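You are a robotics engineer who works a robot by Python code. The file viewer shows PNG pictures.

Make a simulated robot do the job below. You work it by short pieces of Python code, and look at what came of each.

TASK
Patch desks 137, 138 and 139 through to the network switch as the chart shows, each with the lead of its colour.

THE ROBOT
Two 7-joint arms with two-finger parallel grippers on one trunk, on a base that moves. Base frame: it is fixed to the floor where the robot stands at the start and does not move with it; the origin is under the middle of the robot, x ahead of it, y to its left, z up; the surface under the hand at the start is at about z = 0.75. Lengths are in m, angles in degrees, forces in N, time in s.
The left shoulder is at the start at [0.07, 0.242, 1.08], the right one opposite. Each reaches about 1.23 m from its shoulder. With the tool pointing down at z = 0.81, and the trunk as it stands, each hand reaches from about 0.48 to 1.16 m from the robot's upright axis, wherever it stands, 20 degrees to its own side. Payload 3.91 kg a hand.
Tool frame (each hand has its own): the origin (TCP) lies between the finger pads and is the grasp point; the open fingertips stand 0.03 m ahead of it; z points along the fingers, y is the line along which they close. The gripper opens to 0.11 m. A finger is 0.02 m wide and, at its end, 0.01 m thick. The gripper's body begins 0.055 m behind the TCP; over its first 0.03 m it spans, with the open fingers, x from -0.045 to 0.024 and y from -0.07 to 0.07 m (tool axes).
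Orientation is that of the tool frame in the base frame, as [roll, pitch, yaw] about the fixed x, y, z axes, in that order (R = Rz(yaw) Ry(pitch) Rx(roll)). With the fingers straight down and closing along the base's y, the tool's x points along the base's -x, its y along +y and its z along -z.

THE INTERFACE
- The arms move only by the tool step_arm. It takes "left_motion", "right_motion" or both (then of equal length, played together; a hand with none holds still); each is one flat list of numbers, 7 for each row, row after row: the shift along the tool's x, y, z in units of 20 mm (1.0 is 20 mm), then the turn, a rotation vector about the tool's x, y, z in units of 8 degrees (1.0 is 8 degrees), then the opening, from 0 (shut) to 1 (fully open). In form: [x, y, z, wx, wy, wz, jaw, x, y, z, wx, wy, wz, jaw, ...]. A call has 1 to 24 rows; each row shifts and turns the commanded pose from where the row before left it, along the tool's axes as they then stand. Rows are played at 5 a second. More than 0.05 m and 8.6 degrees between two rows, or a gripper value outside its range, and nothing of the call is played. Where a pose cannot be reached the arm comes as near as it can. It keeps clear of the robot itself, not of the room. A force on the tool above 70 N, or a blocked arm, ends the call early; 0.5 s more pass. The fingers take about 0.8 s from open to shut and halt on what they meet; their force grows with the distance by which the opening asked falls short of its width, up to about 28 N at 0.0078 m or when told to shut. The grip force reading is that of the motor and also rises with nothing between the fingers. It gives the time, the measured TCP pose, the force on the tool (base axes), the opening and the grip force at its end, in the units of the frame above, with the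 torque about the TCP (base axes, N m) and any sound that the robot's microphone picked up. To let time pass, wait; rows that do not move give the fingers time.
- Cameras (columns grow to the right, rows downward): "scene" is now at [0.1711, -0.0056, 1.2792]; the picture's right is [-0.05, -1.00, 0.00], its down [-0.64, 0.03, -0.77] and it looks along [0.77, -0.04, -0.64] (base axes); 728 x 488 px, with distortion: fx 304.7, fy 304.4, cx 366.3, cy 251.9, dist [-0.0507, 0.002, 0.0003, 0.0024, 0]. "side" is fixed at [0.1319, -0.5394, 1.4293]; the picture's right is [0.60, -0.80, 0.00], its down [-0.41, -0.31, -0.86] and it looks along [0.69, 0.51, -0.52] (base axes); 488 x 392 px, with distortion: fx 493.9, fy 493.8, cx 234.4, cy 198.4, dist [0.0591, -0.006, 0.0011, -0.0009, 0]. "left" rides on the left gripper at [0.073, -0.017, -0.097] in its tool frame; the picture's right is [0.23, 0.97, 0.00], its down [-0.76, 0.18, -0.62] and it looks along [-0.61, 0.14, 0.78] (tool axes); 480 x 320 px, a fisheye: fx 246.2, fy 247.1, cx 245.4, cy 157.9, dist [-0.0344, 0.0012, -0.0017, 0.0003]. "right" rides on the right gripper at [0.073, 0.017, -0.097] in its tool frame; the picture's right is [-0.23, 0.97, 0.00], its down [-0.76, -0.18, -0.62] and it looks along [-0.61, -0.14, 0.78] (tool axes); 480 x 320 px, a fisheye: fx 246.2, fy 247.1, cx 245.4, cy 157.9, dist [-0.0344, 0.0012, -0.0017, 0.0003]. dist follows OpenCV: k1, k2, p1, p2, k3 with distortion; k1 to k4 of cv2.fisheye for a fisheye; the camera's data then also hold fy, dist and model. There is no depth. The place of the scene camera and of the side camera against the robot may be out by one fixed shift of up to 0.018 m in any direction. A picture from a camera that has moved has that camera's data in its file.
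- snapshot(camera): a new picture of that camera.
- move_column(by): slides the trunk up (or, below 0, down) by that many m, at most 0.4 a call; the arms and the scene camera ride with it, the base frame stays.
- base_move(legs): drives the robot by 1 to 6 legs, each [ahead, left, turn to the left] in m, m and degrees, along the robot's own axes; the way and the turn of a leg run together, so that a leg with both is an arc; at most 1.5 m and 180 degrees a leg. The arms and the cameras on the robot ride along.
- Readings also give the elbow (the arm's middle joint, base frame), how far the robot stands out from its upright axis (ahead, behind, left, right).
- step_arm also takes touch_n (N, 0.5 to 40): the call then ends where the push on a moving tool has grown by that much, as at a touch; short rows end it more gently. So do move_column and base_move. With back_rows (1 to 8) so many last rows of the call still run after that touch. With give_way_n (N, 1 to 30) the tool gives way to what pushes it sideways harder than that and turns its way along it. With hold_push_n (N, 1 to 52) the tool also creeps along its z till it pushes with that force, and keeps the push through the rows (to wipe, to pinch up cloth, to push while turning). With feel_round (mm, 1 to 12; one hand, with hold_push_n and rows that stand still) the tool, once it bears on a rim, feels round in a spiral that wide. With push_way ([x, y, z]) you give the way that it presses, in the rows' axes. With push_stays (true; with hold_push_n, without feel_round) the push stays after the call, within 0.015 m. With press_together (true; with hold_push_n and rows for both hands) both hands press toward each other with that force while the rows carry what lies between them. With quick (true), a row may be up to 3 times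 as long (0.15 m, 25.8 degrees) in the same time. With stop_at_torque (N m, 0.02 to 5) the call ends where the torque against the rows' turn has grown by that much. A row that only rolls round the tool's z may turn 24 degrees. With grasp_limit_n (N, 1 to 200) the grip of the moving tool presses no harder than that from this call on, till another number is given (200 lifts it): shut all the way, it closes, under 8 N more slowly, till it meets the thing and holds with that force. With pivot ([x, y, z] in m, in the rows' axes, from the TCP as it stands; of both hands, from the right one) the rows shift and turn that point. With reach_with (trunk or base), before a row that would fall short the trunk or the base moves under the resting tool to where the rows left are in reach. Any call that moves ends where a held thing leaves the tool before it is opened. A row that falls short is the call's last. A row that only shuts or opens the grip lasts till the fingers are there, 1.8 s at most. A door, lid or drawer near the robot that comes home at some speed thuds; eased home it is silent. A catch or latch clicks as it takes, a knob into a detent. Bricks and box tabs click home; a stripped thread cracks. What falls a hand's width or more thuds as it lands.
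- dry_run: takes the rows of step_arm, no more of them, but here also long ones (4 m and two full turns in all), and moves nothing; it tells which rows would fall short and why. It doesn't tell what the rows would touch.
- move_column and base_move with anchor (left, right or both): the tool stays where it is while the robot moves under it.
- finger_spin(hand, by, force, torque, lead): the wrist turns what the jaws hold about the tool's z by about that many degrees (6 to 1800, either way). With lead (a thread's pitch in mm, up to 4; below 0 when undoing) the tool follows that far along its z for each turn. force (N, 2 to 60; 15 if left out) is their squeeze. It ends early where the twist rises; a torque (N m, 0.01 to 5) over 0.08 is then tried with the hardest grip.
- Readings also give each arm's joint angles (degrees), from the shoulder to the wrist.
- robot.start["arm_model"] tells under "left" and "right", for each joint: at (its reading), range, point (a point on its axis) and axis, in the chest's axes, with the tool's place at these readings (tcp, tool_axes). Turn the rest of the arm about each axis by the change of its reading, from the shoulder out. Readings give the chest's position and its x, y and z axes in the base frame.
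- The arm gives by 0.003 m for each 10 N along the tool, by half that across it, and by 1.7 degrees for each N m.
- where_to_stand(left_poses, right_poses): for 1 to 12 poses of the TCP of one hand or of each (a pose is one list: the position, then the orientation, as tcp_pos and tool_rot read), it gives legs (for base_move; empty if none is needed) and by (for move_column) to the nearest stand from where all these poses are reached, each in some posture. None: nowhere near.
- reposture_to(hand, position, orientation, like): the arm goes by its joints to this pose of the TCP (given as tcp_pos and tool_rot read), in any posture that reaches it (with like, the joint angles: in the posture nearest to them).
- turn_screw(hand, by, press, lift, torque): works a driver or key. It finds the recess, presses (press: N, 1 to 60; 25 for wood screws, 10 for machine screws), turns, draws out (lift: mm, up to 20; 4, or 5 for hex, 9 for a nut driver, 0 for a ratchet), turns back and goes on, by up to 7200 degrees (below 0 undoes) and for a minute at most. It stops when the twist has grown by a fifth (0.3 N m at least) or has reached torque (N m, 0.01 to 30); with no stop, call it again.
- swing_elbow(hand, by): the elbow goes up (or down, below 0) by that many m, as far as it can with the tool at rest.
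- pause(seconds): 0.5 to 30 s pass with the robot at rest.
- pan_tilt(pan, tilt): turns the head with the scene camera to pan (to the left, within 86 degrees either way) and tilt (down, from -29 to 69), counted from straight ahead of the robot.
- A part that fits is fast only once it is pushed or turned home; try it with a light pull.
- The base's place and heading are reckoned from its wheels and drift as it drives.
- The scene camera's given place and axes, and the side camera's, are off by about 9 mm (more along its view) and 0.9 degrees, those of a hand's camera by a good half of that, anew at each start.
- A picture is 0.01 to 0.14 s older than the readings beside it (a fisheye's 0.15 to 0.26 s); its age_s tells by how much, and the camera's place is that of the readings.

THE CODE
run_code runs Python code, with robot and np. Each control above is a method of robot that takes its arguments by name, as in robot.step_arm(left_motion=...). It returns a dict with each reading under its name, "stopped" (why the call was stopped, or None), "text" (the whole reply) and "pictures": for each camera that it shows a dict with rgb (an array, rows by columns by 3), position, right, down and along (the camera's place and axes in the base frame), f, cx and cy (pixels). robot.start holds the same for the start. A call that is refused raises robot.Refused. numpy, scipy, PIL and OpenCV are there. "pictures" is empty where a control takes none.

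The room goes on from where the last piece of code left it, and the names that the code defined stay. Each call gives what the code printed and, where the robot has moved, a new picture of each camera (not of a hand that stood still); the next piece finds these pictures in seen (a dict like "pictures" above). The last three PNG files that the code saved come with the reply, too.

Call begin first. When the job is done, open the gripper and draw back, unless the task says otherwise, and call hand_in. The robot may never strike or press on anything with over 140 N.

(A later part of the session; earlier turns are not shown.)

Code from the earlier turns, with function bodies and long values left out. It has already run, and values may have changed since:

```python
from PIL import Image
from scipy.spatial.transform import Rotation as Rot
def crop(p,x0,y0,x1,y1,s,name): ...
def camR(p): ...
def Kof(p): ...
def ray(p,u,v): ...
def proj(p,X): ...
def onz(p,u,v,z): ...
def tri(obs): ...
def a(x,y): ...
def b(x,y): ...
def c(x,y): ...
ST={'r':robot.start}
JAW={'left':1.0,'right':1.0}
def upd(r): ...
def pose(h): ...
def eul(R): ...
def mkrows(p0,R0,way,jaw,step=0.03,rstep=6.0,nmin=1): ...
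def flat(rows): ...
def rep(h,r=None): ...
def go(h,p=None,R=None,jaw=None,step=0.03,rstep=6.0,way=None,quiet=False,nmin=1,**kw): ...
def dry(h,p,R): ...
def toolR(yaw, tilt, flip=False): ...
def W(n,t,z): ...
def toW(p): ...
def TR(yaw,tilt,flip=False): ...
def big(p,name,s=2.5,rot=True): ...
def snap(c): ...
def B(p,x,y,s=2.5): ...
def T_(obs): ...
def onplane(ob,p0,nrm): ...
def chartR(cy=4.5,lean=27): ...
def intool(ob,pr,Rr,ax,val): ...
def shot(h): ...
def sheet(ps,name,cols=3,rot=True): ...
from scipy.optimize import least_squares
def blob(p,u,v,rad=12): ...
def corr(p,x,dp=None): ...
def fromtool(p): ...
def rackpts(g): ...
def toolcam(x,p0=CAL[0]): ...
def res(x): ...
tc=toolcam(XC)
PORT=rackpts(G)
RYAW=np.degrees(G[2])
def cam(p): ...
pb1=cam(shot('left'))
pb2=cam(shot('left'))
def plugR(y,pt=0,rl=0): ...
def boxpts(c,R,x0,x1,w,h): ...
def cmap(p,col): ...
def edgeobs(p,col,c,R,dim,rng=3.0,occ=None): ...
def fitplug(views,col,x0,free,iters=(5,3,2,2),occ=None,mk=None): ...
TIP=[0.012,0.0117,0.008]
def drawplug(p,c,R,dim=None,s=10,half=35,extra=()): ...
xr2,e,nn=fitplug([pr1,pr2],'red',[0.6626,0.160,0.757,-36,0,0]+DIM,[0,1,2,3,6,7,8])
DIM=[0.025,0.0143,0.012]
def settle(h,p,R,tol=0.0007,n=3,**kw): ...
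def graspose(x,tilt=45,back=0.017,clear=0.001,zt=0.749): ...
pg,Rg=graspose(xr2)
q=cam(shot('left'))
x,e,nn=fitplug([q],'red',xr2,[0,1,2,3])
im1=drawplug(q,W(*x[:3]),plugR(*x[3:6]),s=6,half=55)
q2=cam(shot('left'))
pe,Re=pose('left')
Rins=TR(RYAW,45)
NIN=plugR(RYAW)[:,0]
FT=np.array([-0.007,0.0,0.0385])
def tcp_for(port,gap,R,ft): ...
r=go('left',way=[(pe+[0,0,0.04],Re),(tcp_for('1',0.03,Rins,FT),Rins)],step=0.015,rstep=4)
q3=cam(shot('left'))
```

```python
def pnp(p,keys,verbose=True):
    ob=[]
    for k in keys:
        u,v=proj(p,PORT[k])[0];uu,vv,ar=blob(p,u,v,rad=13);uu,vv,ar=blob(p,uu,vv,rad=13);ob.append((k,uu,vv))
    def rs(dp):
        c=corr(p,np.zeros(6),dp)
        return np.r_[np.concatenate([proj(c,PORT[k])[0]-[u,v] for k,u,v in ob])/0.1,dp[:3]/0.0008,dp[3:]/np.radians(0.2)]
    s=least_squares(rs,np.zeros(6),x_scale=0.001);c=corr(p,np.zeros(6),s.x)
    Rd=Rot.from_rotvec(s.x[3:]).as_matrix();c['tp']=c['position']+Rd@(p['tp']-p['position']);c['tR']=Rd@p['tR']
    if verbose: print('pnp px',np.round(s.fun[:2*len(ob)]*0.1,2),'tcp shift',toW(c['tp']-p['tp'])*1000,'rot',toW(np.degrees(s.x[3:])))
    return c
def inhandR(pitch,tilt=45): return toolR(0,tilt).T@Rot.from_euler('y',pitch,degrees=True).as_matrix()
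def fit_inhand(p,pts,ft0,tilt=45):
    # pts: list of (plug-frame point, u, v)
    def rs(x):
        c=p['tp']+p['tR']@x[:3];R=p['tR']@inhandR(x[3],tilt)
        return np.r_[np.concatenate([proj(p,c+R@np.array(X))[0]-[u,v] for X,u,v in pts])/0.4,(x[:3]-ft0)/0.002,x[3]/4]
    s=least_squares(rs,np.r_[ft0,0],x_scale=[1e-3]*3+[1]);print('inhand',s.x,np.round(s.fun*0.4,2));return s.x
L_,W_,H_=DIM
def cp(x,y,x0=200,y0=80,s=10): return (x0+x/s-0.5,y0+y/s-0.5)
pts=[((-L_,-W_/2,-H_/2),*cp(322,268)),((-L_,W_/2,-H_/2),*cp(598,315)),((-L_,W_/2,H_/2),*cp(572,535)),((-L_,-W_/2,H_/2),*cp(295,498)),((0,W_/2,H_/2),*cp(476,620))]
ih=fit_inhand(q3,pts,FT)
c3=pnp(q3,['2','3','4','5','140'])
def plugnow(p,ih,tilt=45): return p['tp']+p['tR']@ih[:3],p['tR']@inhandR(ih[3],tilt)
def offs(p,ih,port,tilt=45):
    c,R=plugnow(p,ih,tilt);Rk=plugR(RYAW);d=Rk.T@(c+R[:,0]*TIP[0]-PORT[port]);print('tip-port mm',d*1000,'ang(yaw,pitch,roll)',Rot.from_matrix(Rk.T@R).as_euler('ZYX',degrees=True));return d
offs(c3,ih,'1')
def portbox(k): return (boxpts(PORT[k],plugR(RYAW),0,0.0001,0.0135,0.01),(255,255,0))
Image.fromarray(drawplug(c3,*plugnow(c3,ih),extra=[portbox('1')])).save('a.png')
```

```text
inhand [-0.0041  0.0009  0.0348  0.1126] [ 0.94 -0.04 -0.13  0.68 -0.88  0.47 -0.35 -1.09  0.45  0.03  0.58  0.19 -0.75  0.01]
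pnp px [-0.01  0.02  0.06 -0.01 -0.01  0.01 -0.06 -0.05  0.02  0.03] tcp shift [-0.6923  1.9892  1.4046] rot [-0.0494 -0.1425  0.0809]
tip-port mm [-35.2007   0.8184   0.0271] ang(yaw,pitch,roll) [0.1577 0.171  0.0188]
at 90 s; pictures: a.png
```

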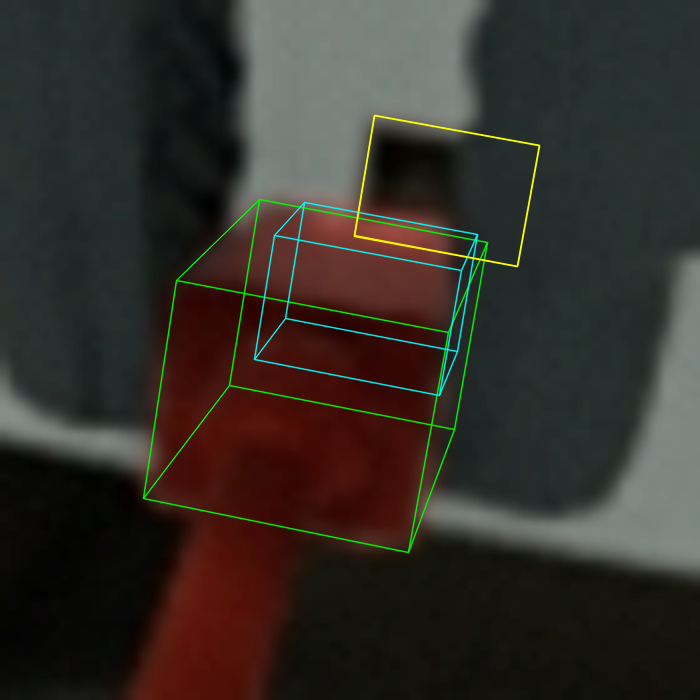

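```python
def inhandR(a,tilt=45):
    a=np.atleast_1d(a);rl=a[1] if len(a)>1 else 0
    return toolR(0,tilt).T@Rot.from_euler('YX',[a[0],rl],degrees=True).as_matrix()
def plugnow(p,ih,tilt=45): return p['tp']+p['tR']@ih[:3],p['tR']@inhandR(ih[3:],tilt)
def fit_inhand(p,pts,ft0,tilt=45):
    los=ft0-tc['position'];los/=np.linalg.norm(los)
    def rs(x):
        c,R=plugnow(p,x,tilt)
        return np.r_[np.concatenate([proj(p,c+R@np.array(X))[0]-[u,v] for X,u,v in pts])/0.5,(x[:3]-ft0)/0.003,(x[:3]-ft0)@los/0.0004,x[3]/4,x[4]/4]
    s=least_squares(rs,np.r_[ft0,0,0],x_scale=[1e-3]*3+[1,1]);print('inhand',s.x,np.round(s.fun*0.5,2));return s.x
ih=fit_inhand(q3,pts,FT)
offs(c3,ih,'1')
def servo(port,keys,ih,gap,dy=0,dz=0,n=4,tol=0.0004,tilt=45,h='left'):
    Rk=plugR(RYAW);Rt=Rk@inhandR(np.array(ih[3:])*[1,0.5],tilt).T
    for i in range(n+1):
        q=cam(shot(h));c=pnp(q,keys,False);d=offs(c,ih,port,tilt)-[-gap,dy,dz]
        if (np.abs(d[1:]).max()<tol and abs(d[0])<0.0015) or i==n: break
        pt=PORT[port]+Rk@np.array([-gap-TIP[0],dy,dz])-Rt@ih[:3]
        r=go(h,q['tp']+(pt-c['tp']),Rt@c['tR'].T@q['tR'],quiet=True,step=0.01,nmin=2)
    return c
c4=servo('1',['2','3','4','5'],ih,0.004)
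Image.fromarray(drawplug(c4,*plugnow(c4,ih),extra=[portbox('1')])).save('a.png')
```

```text
inhand [-0.0065  0.0014  0.0383 -0.8545 -2.1294] [ 0.77  0.9  -1.04  0.53 -0.81 -0.37  0.48 -0.8   0.64 -0.25  0.08  0.23 -0.04 -0.42 -0.11 -0.27]
tip-port mm [-31.012    1.2921  -0.533 ] ang(yaw,pitch,roll) [ 0.1574 -0.7961 -2.1105]
tip-port mm [-30.8458   0.5755  -0.8835] ang(yaw,pitch,roll) [ 0.0605 -0.7846 -2.0948]
tip-port mm [-3.4386  0.4924  0.8101] ang(yaw,pitch,roll) [-0.1342  0.0706 -0.934 ]
tip-port mm [-3.5891  0.7005 -0.9779] ang(yaw,pitch,roll) [-0.0855 -0.0116 -0.9295]
tip-port mm [-3.8747 -0.6794  0.2075] ang(yaw,pitch,roll) [ 0.505  -0.049  -1.3432]
tip-port mm [-5.2316 -0.4462  0.881 ] ang(yaw,pitch,roll) [ 0.0565  0.0654 -1.2791]
at 96 s; pictures: scene, left, side, a.png
```

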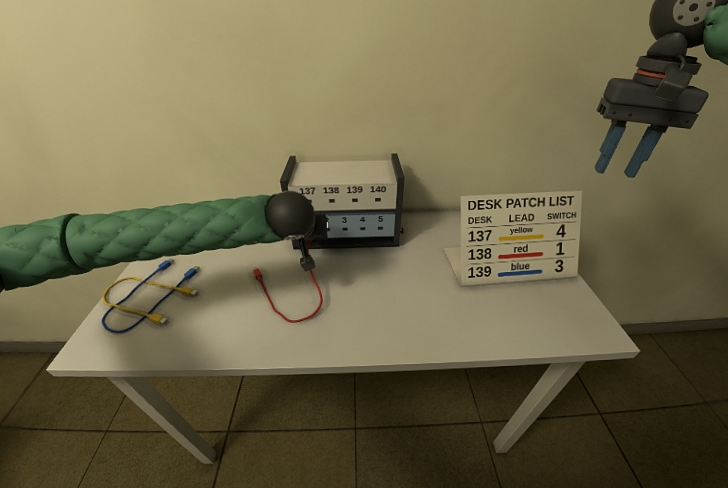

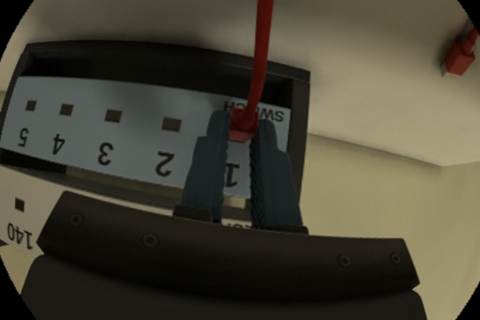

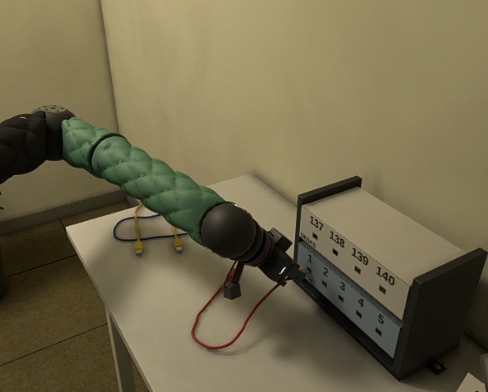

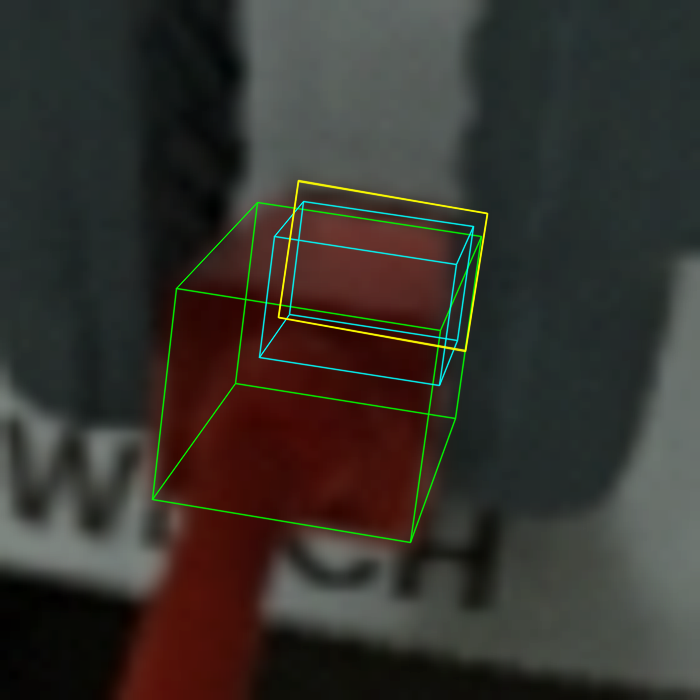

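```python
def nudge(h,d,n=1,**kw):
    # d in rack axes (in, left, up)
    p,R=pose(h);v=R.T@(plugR(RYAW)@np.array(d,float))/0.02/n
    return upd(robot.step_arm(**{h+'_motion':flat([list(v)+[0,0,0,JAW[h]]]*n)},**kw))
def stat(port,keys,ih,h='left',tilt=45):
    q=cam(shot(h));c=pnp(q,keys,False);d=offs(c,ih,port,tilt);r=ST['r'];Rk=plugR(RYAW)
    print('   F',Rk.T@np.array(r[h+'_ft_force']),'T',Rk.T@np.array(r[h+'_ft_torque']),'w',r[h+'_width'],'tcp',toW(q['tp']));return c,d
K1=['2','3','4','5']
r=nudge('left',[0.001,0.0003,-0.0005]);c,d=stat('1',K1,ih)
r=nudge('left',[0.012,0,0],n=8,touch_n=4);print(r['stopped'],[l for l in r['text'].split('\n') if 'sound' in l or 'heard' in l])
c,d=stat('1',K1,ih)
Image.fromarray(drawplug(c,*plugnow(c,ih),extra=[portbox('1')])).save('a.png')
```

```text
tip-port mm [-4.014   0.0522 -0.1736] ang(yaw,pitch,roll) [ 0.1403  0.1152 -1.2502]
   F [0.2942 0.3369 0.7   ] T [-0.0017 -0.0223 -0.01  ] w 0.0139 tcp [0.7825 0.1189 0.8416]
stopped in row 7 (left hand): the force on the tool changed by as much as was asked; the commanded pose now lies on the row's line, as far along as the tool got []
tip-port mm [3.1507 0.7795 0.2244] ang(yaw,pitch,roll) [ 0.076  -0.1314 -1.3371]
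   F [ 2.6854 -1.2763 -1.1   ] T [-0.0278 -0.0114 -0.09  ] w 0.0138 tcp [0.7908 0.1191 0.8404]
at 99 s; pictures: scene, left, side, a.png
```

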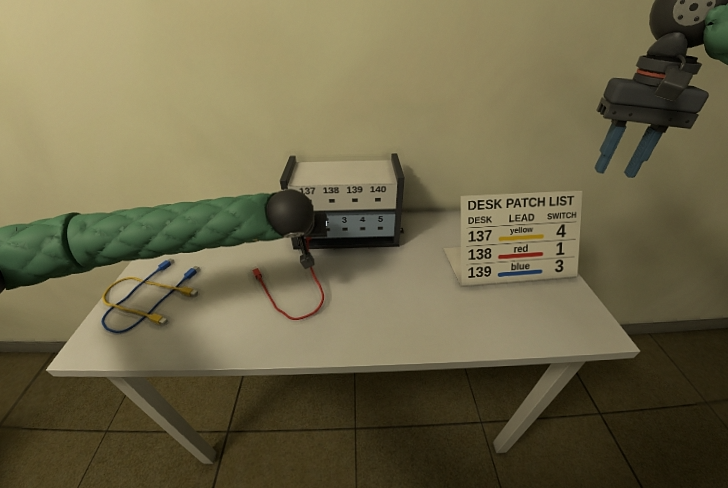

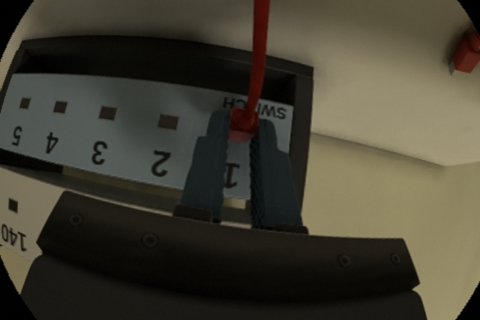

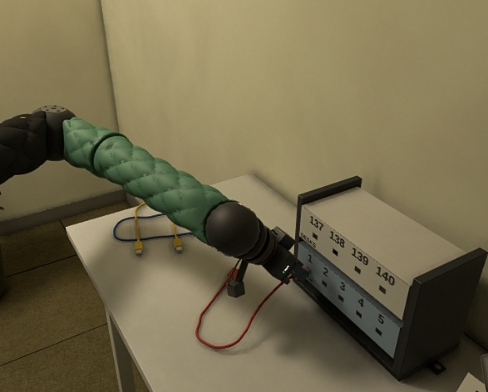

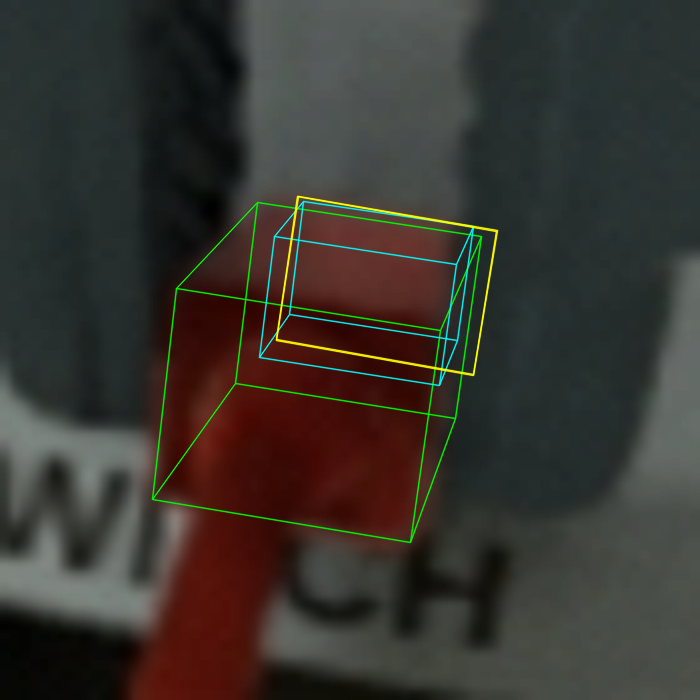

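```python
def extra(r): 
    std=('clock','left_','right_','trunk','robot x','stands','chest','head')
    return [l for l in r['text'].split('\n') if not l.startswith(std)]
r=nudge('left',[0.012,-0.0005,0],n=10,touch_n=15);print(extra(r),plugR(RYAW).T@np.array(r['left_ft_force']))
c,d=stat('1',K1,ih);print(extra(ST['r']))
Image.fromarray(drawplug(c,*plugnow(c,ih),extra=[portbox('1')])).save('a.png')
```

```text
["left joints allow a turn about the tool's z of: [110.0, -310.0]", 'heard: snap'] [-9.0358 -0.8967 -2.    ]
tip-port mm [11.3724  0.6663  0.1078] ang(yaw,pitch,roll) [-0.0294  0.6494 -1.3476]
   F [-9.292  -1.3261 -2.2   ] T [-0.028   0.2263 -0.03  ] w 0.0138 tcp [0.7994 0.1202 0.8415]
[]
at 102 s; pictures: scene, left, side, a.png
```

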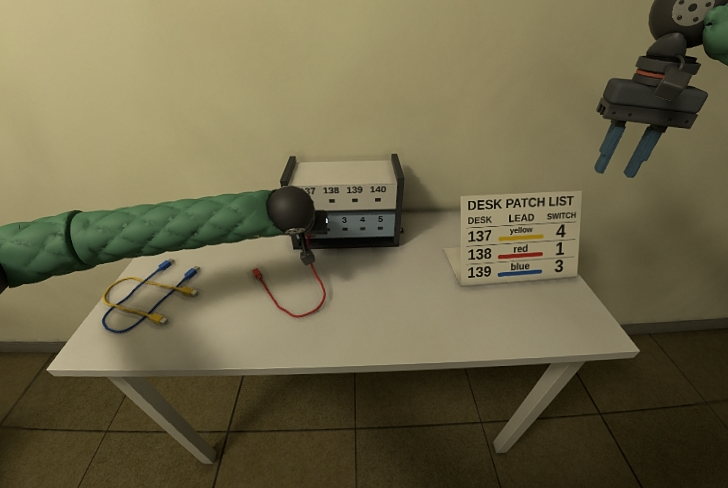

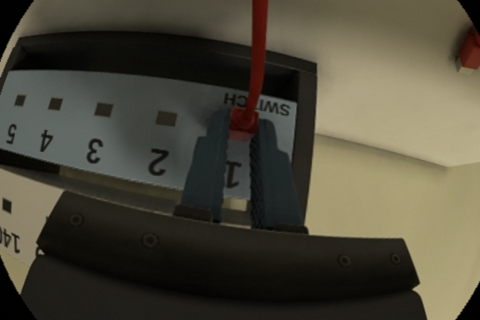

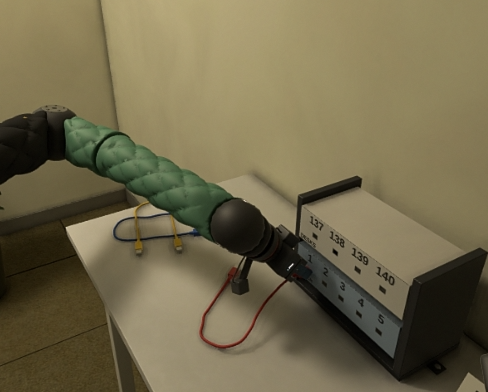

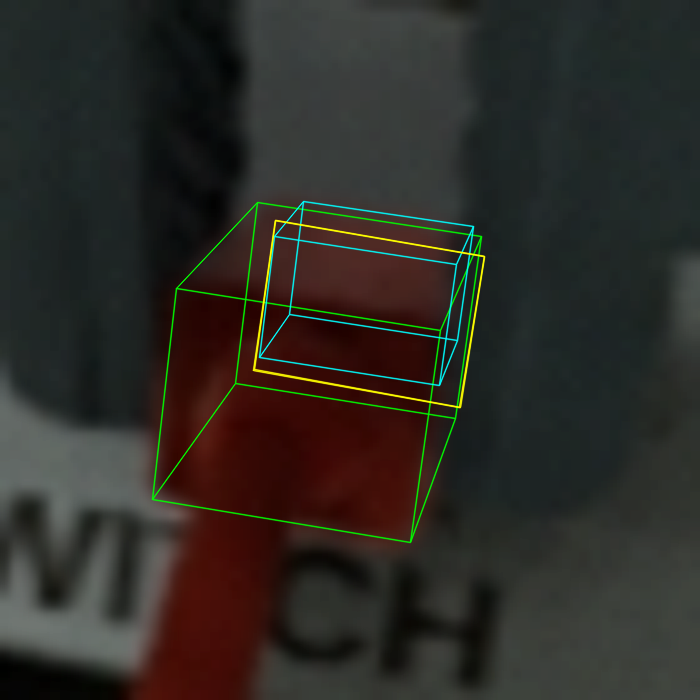

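```python
r=nudge('left',[0.002,0,0],n=3,touch_n=6);print(extra(r));c,d=stat('1',K1,ih)
r=nudge('left',[-0.0035,0,0],n=3);print(extra(r));c,d=stat('1',K1,ih)
for k in range(4):
    F=plugR(RYAW).T@np.array(ST['r']['left_ft_force'])
    if F[0]>4.5: break
    r=nudge('left',[-0.0012,0,0],n=2);print(extra(r));c,d=stat('1',K1,ih)
```

```text
["left joints allow a turn about the tool's z of: [110.0, -310.0]", "stopped in row 2 (left hand): the force on the tool changed by as much as was asked; the commanded pose now lies on the row's line, as far along as the tool got"]
tip-port mm [11.5682  0.6289  0.1425] ang(yaw,pitch,roll) [ 0.2204  0.3578 -1.2214]
   F [-0.2467 -1.5064 -2.8   ] T [-0.0009  0.1077 -0.03  ] w 0.0138 tcp [0.7995 0.1199 0.8414]
["left joints allow a turn about the tool's z of: [110.0, -310.0]"]
tip-port mm [11.6532  0.609   0.1452] ang(yaw,pitch,roll) [-0.0033  0.2536 -1.3328]
   F [ 7.1167 -2.5928 -4.9   ] T [-0.093   0.0159 -0.08  ] w 0.0138 tcp [0.7994 0.1201 0.8413]
at 105 s; pictures: scene, side
```

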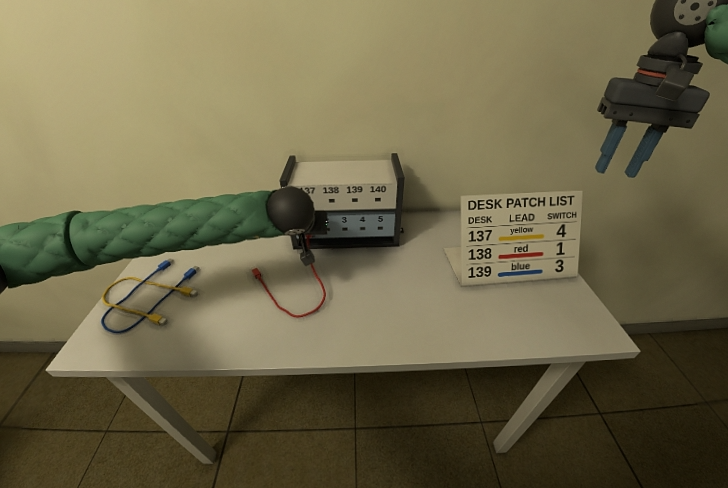

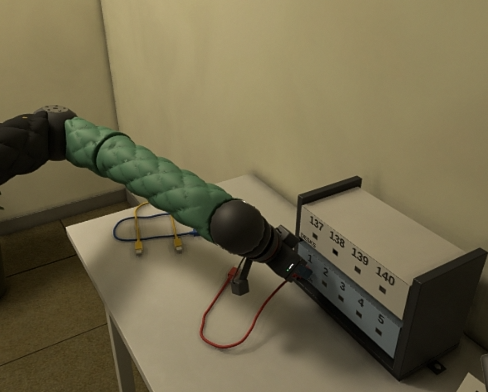

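```python
r=nudge('left',[0.0025,-0.0005,-0.001],n=2);c,d=stat('1',K1,ih)
JAW['left']=0.27;r=nudge('left',[0,0,0],n=3)
r=nudge('left',[-0.03,0,0.04],n=4)
r=go('left',W(0.72,0.16,0.90),TR(-10,30),jaw=0.5)
q=cam(shot('left'));big(q,'a.png')
```

```text
tip-port mm [11.528   0.6491  0.1769] ang(yaw,pitch,roll) [ 0.2144  0.3549 -1.2328]
   F [ 2.4387  1.4328 -4.1   ] T [-0.0081  0.0724 -0.01  ] w 0.0138 tcp [0.7995 0.1199 0.8414]
left t 110.4 p [0.7217, -0.1377, 0.9017] rot [179.9, 30.0, 146.4] F [0.0, 0.5, 0.0] T [-0.03, 0.01, 0.0] w 0.0552 gf 0.1 stop None
  err mm [-2.8687  0.1413  1.7   ] deg [ 0.0723 -0.0477 -0.25  ]
at 111 s; pictures: scene, left, side, a.png
```

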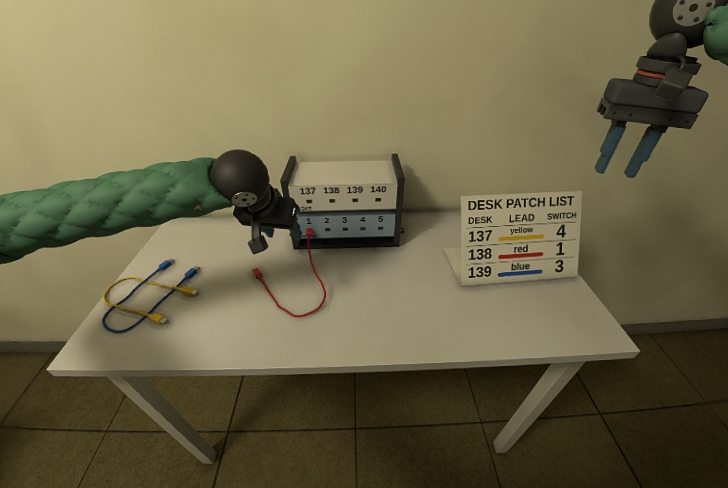

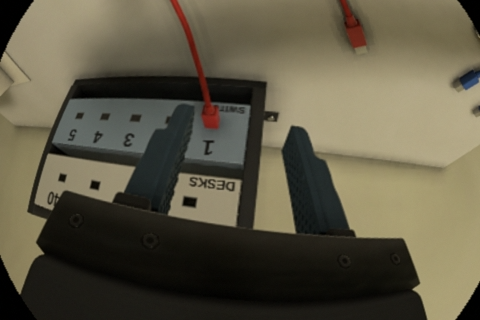

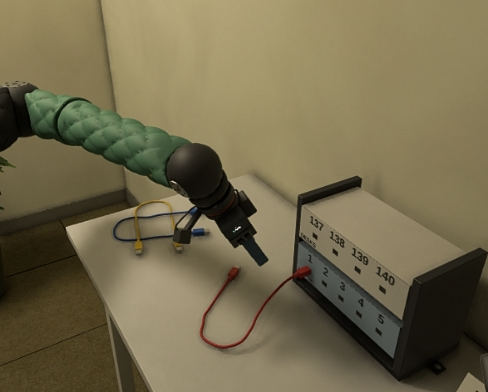

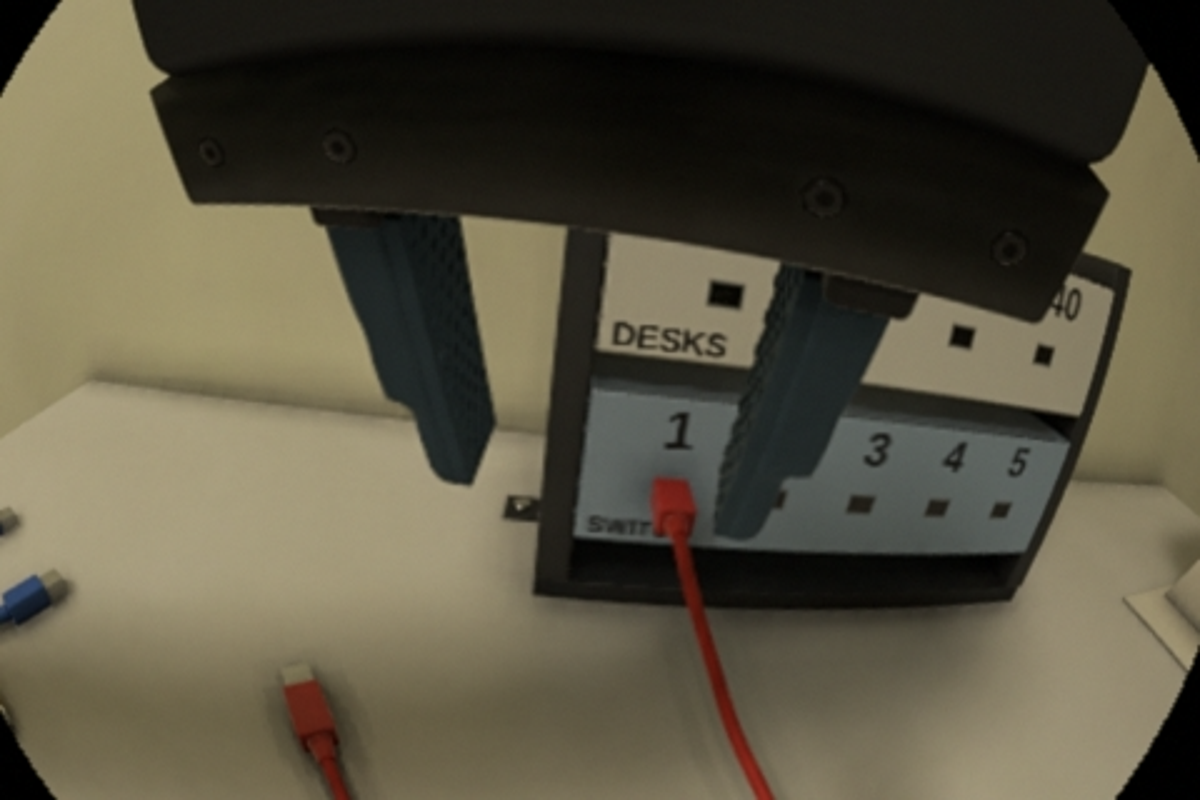

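```python
def initplug(p,front,back,z=0.761):
    f=toW(onz(*B(p,*front),z));b_=toW(onz(*B(p,*back),z));return [f[0],f[1],0.7555,np.degrees(np.arctan2(f[1]-b_[1],f[0]-b_[0])),0,0]+DIM
xb1,e,nn=fitplug([pb1,pb2],'blue',initplug(pb1,(417,496),(397,556)),[0,1,2,3]);print('B1',xb1,e,nn)
xb2,e,nn=fitplug([pb1,pb2],'blue',initplug(pb1,(661,534),(654,603)),[0,1,2,3]);print('B2',xb2,e,nn)
xy1,e,nn=fitplug([pb1,pb2],'yellow',initplug(pb1,(806,725),(729,727)),[0,1,2,3]);print('Y1',xy1,e,nn)
print('Y2',initplug(pb2,(745,795),(668,790)))
for nm,xy in {'A':(421,527),'B':(645,565),'C':(332,713),'D':(597,774),'apex':(239,600)}.items(): print(nm,toW(onz(*B(pb2,*xy),0.755)))
print('blue loop',toW(onz(seen['scene'],115,332,0.752)),'table edge',toW(onz(*B(pb2,232,580),0.75)))
print(dry('left',*graspose(xb1)))
print(dry('left',*graspose(xb1,tilt=30)))
print(dry('left',*graspose([0.59,0.42,0.756,-102])))
print(dry('left',*graspose(xy1)))
```

```text
B1 [  0.7837   0.5018   0.7553 -23.8562   0.       0.       0.025    0.0143   0.012 ] 0.3182962517135926 [39, 28]
B2 [  0.7501   0.4176   0.7562 -21.944    0.       0.       0.025    0.0143   0.012 ] 0.42790477504496194 [38, 28]
Y1 [   0.6736    0.3902    0.7518 -108.2387    0.        0.        0.025     0.0143    0.012 ] 0.768257377299878 [35, 34]
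Y2 [np.float64(0.5894381054064863), np.float64(0.4249779986839499), 0.7555, np.float64(-105.80362381086746), 0, 0, 0.025, 0.0143, 0.012]
A [0.7134 0.5329 0.755 ]
B [0.6875 0.4432 0.755 ]
C [0.6326 0.5663 0.755 ]
D [0.6066 0.4723 0.755 ]
apex [0.6795 0.6134 0.755 ]
blue loop [0.559  0.5152 0.752 ] table edge [0.6917 0.622  0.75  ]
every row is in reach
every row is in reach
left hand would fall short: row 5, 6, 7, 8, 9, 10, 11, 12 (row 5: joint 7 at its end (1 is at the shoulder); short by 0.004 m and 1.0 degrees; another posture of the arm reaches the last pose; with reach_with the robot looks for a place from which the rows are in reach)
left hand would fall short: row 6, 7, 8, 9, 10, 11, 12, 13 (row 6: joint 7 at its end (1 is at the shoulder); short by 0.022 m and 8.0 degrees; another posture of the arm reaches the last pose; with reach_with the robot looks for a place from which the rows are in reach)
at 111 s; pictures: scene, side
```

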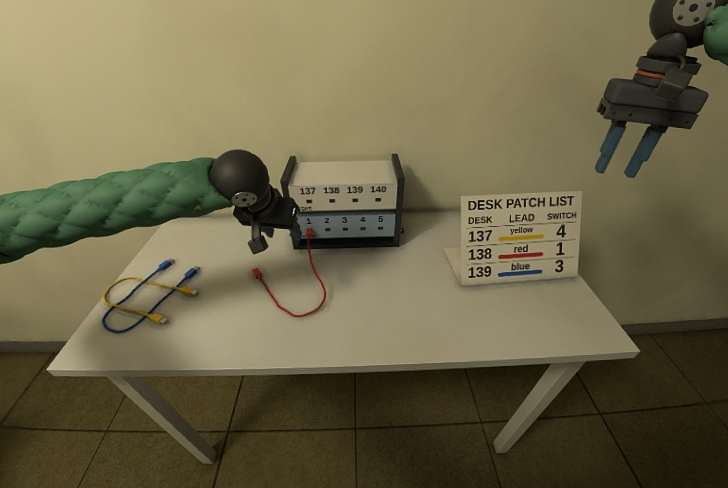

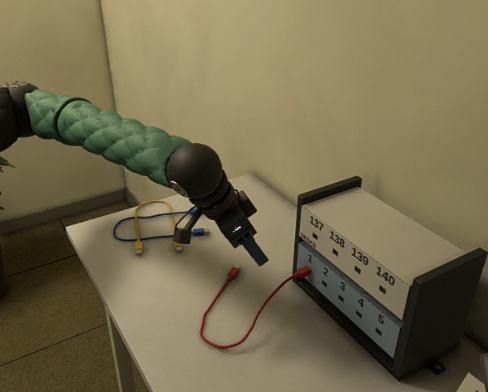

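```python
def approach(x,col,tilt=45,h='left',hover=0.03,jaw=0.3,back=0.017,via=None):
    pg,Rg=graspose(x,tilt,back,zt=0.7495)
    way=(via or [])+[(pg+[0,0,hover],Rg)]
    r=go(h,way=way,jaw=jaw,quiet=True)
    if r['stopped']: print('STOP',r['stopped'])
    q=cam(shot(h));print('at',toW(q['tp']-pg)*1000,ST['r'][h+'_joint angles'])
    x2,e,nn=fitplug([q],col,x,[0,1,3],iters=(6,4,2,2));print('refit',x2,e,nn)
    Image.fromarray(drawplug(q,W(*x2[:3]),plugR(*x2[3:6]),s=6,half=55)).save('a.png')
    return x2,q
xb1[2]=0.7555
x2,q=approach(xb1,'blue',tilt=25,via=[(W(0.72,0.35,0.90),TR(-20,25))],back=0.02)
```

```text
at [ 3.3235  1.1091 25.3846] [112.8, 72.0, -128.7, 104.8, -90.8, 47.0, -172.3]
refit [  0.7829   0.5003   0.7555 -22.3393   0.       0.       0.025    0.0143   0.012 ] 0.39552724329944905 [51]
at 117 s; pictures: scene, left, side, a.png
```

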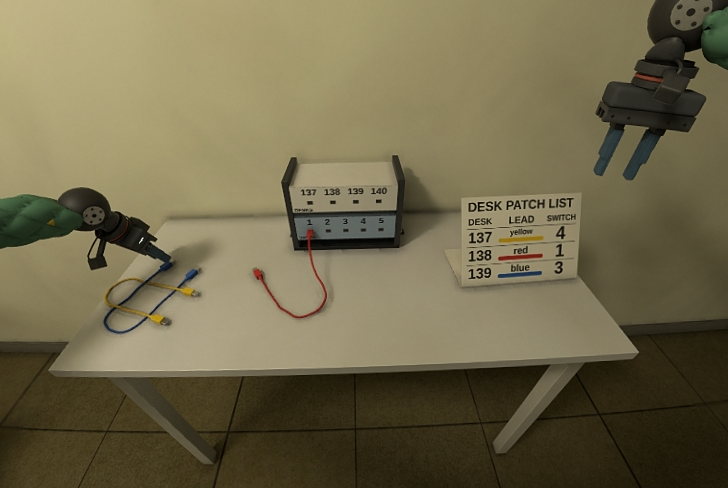

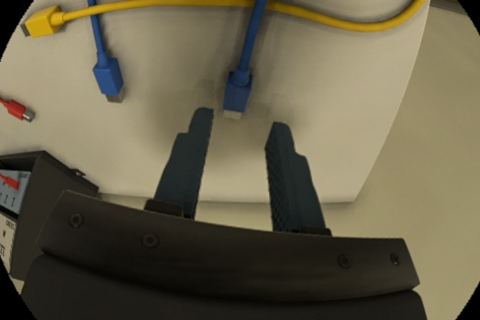

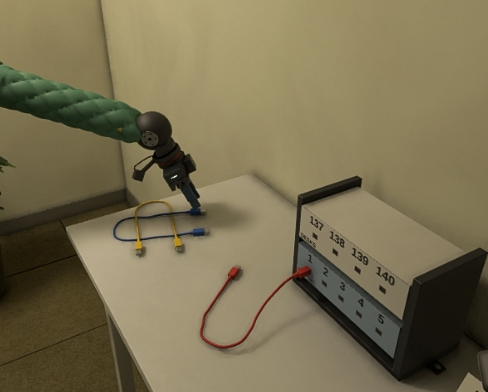

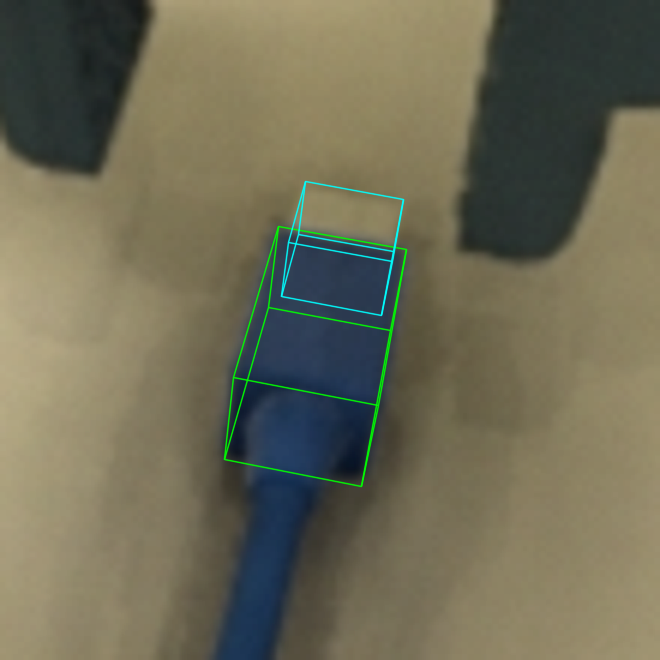

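```python
def vgrasp(x,flip=True,back=0.0125,clear=0.0012):
    R=TR(x[3]+(180 if flip else 0),0);c=W(*x[:3])-plugR(x[3])[:,0]*back;c[2]=0.7495+clear+0.03
    return c,R
xb1=x2
pg,Rg=vgrasp(xb1)
up=pg+[0,0,0.07]
r=go('left',way=[(up,TR(0,0)),(up,TR(80,0)),(up,Rg),(pg+[0,0,0.03],Rg)],rstep=8)
print(r['left_joint angles'])
q=cam(shot('left'))
x2,e,nn=fitplug([q],'blue',xb1,[0,1,3],iters=(6,4,2,2));print('refit',x2,e,nn)
big(q,'a.png',rot=False)
```

```text
left t 123.7 p [0.907, 0.1592, 0.8129] rot [179.9, 0.1, -45.7] F [0.5, 0.3, -0.2] T [0.0, 0.04, 0.0] w 0.033 gf 0.0 stop None
  err mm [-1.23    0.4896  2.2   ] deg [ 0.0017  0.1414 -0.0606]
[108.4, 63.6, -121.9, 97.1, -83.7, 73.5, 7.7]
refit [  0.7794   0.4985   0.7555 -22.0104   0.       0.       0.025    0.0143   0.012 ] 0.3624066237793204 [47]
at 124 s; pictures: scene, left, side, a.png
```

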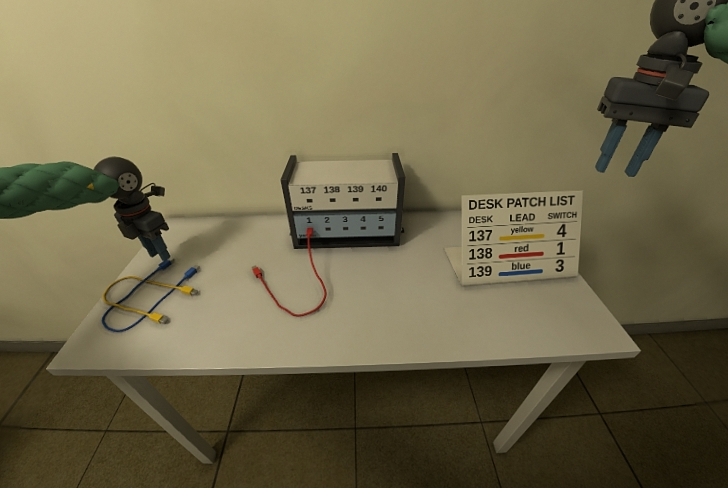

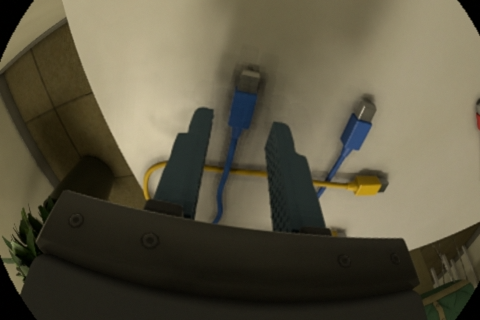

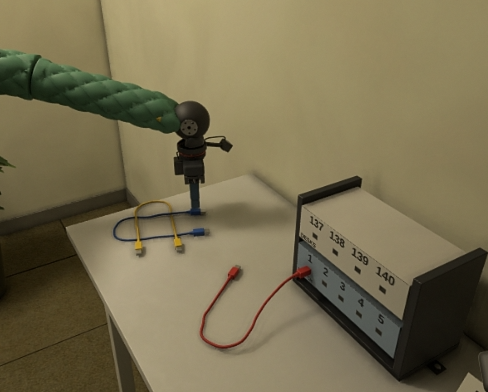

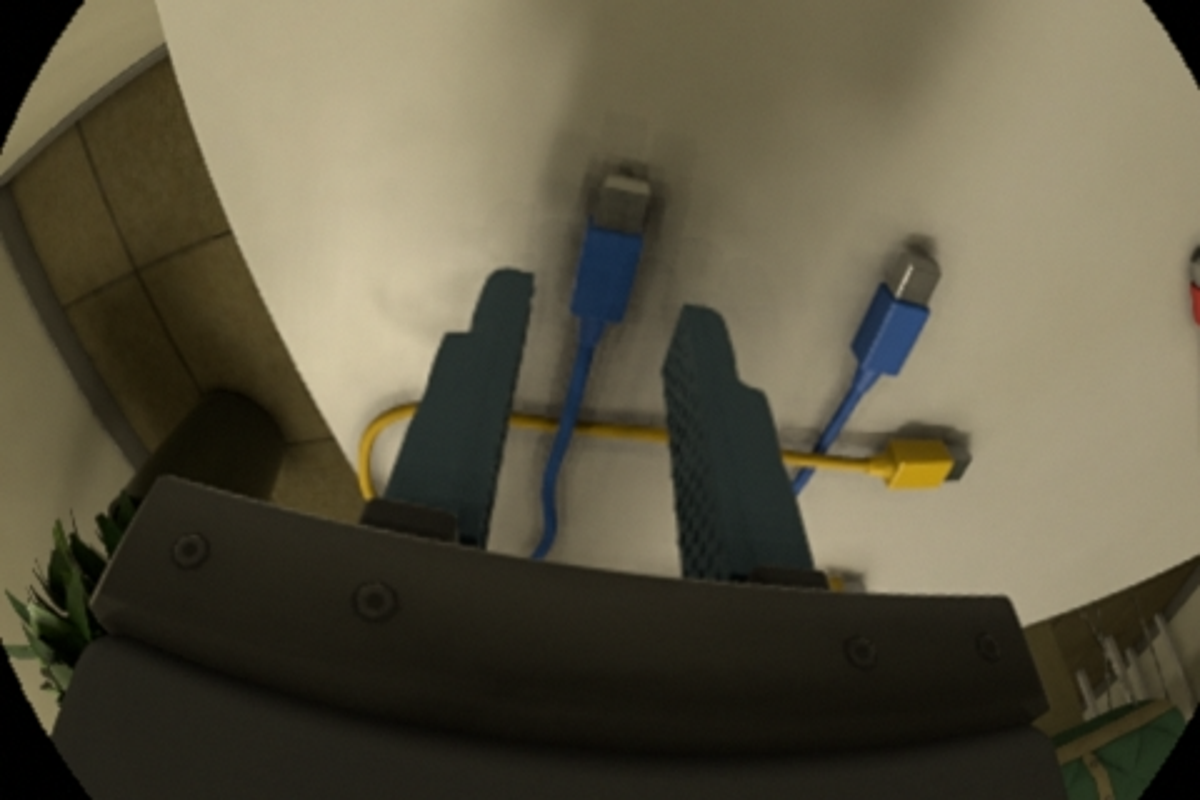

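```python
def pick(h,pg,Rg,lift=0.0008):
    settle(h,pg+[0,0,0.007],Rg,tol=0.0012,n=2)
    r=go(h,pg+[0,0,-0.005],Rg,touch_n=3,step=0.002,quiet=True);print('touch',r['stopped'] is not None,toW(pose(h)[0]-pg)*1000)
    JAW[h]=0.2;r=nudge(h,[0,0,lift],n=2)
    JAW[h]=0.0;r=nudge(h,[0,0,0]);r=upd(robot.pause(seconds=0.5));rep(h)
xb1[:2]=(xb1[:2]+x2[:2])/2
pg,Rg=vgrasp(xb1);pick('left',pg,Rg)
fb=plugR(xb1[3])[:,0];lb=plugR(xb1[3])[:,1]
r=go('left',way=[(pg+[0,0,0.022],Rg),(pg-0.055*fb-0.005*lb+[0,0,0.022],Rg)],step=0.008)
q=cam(shot('left'));big(q,'a.png',rot=False);crop(snap('scene'),60,220,240,360,5,'b.png')
```

```text
settle 1 err [-1.6379 -0.3997  0.4   ] [-0.0598 -0.408  -0.0604] F [ 0.2105 -0.236  -0.1   ]
touch True [-0.7959 -1.3436 -1.5   ]
left t 129.4 p [0.9055, 0.1575, 0.7804] rot [-179.8, 0.3, -45.7] F [-0.6, 0.3, 0.2] T [-0.03, 0.02, 0.02] w 0.014 gf 27.8 stop None
left t 131.9 p [0.8615, 0.1961, 0.8028] rot [180.0, -0.3, -45.6] F [0.3, 0.1, 0.1] T [-0.02, 0.01, -0.03] w 0.014 gf 27.7 stop None
  err mm [-2.7331  1.6542  0.1   ] deg [-0.2144 -0.2098  0.0393]
at 132 s; pictures: scene, left, side, a.png, b.png
```

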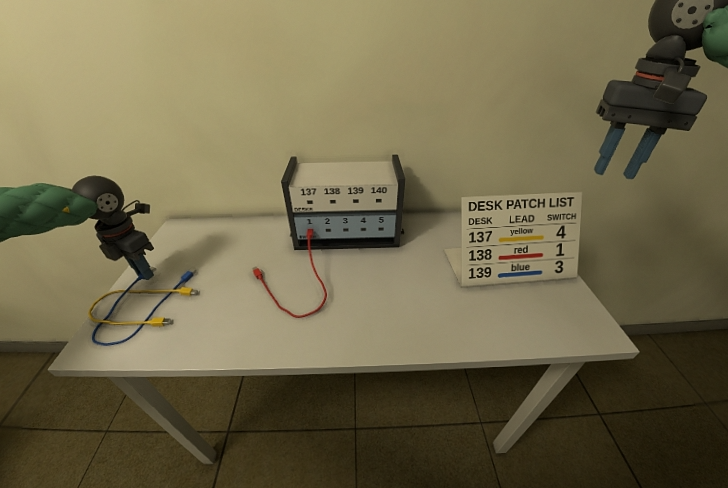

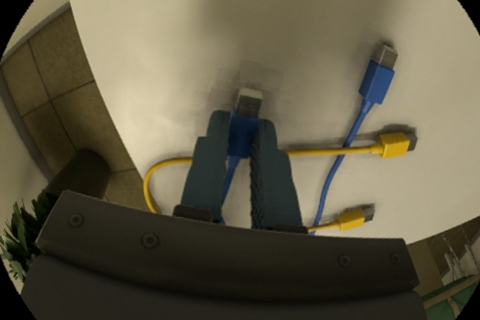

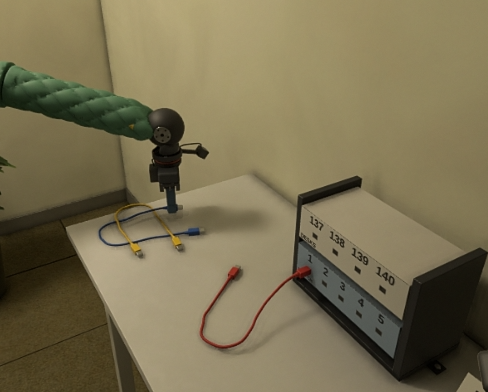

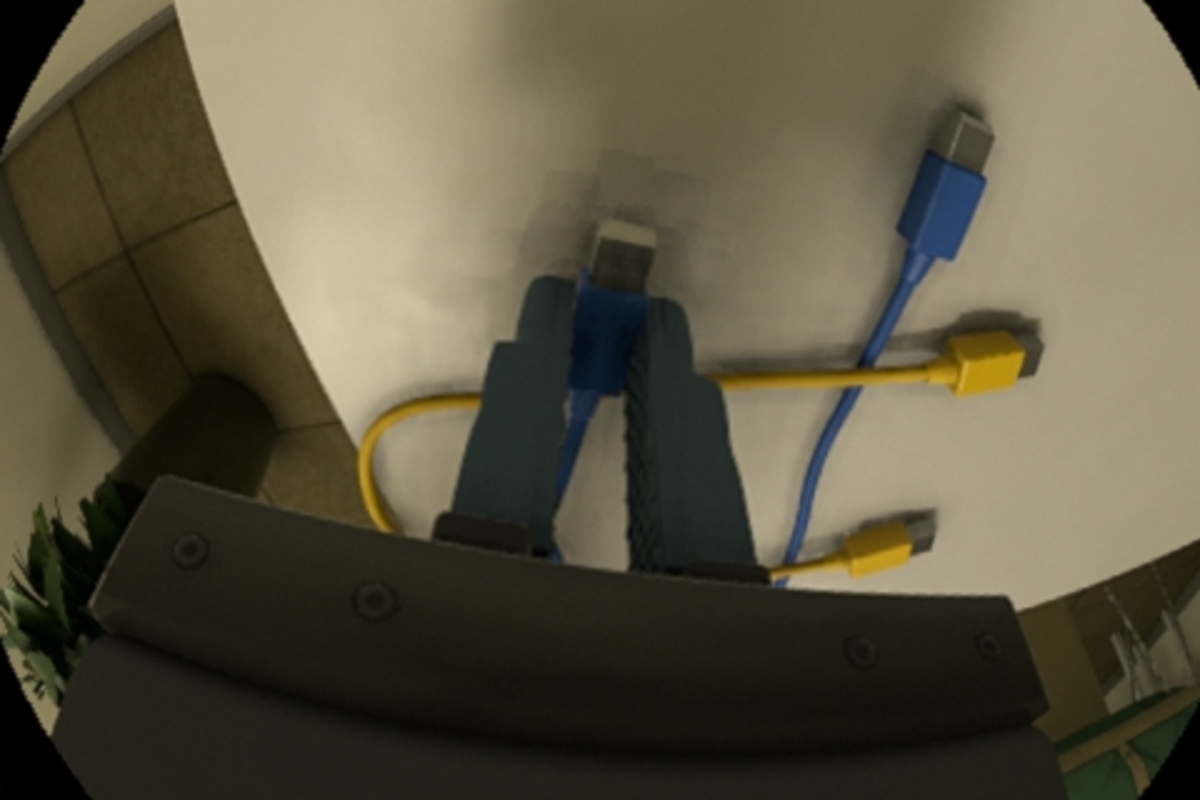

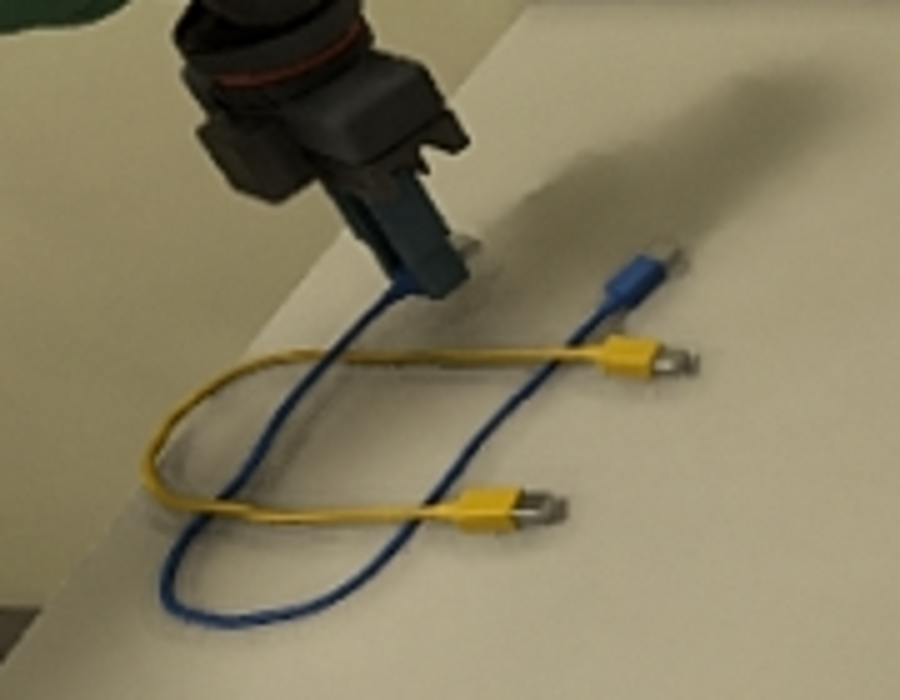

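```python
r=go('left',way=[(pg+0.02*fb-0.012*lb+[0,0,0.022],Rg)],step=0.008)
crop(snap('scene'),60,220,240,360,5,'a.png')
def held(c,R_plug,R_plug0,pg,Rg,c0):
    # tool pose that puts the held plug (was c0,R_plug0 with the tool at pg,Rg) at c,R_plug
    dR=R_plug@R_plug0.T;return c+dR@(pg-c0),dR@Rg
cB=W(*xb1[:3]);RB=plugR(xb1[3])
c1=cB+0.02*fb-0.012*lb+[0,0,0.024]
r=go('left',*held(c1,plugR(xb1[3],-18),RB,pg,Rg,cB),step=0.008,rstep=3)
crop(snap('scene'),60,220,240,360,5,'b.png')
r=go('left',*held(c1-0.04*fb,plugR(xb1[3],-18),RB,pg,Rg,cB),step=0.008,rstep=3)
crop(snap('scene'),60,220,240,360,5,'c.png')
```

```text
left t 134.8 p [0.9134, 0.1344, 0.8035] rot [180.0, -0.2, -45.6] F [-0.7, 0.2, 0.0] T [-0.02, 0.01, 0.03] w 0.014 gf 27.7 stop None
  err mm [ 1.7335 -1.5301  0.8   ] deg [-0.1429 -0.1399  0.0393]
left t 136.4 p [0.9053, 0.1425, 0.7986] rot [180.0, -17.8, -45.5] F [-0.2, -0.8, -0.6] T [-0.02, 0.01, -0.01] w 0.014 gf 27.8 stop None
  err mm [-1.3496  1.4398 -1.0039] deg [0.1428 0.14   0.1393]
left t 137.8 p [0.8814, 0.1703, 0.7996] rot [180.0, -17.8, -45.5] F [0.9, 0.4, 0.8] T [0.0, 0.0, 0.0] w 0.014 gf 27.3 stop None
  err mm [ 2.7173  0.6417 -0.0039] deg [0.1428 0.14   0.1393]
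at 138 s; pictures: scene, left, side, a.png, b.png, c.png
```

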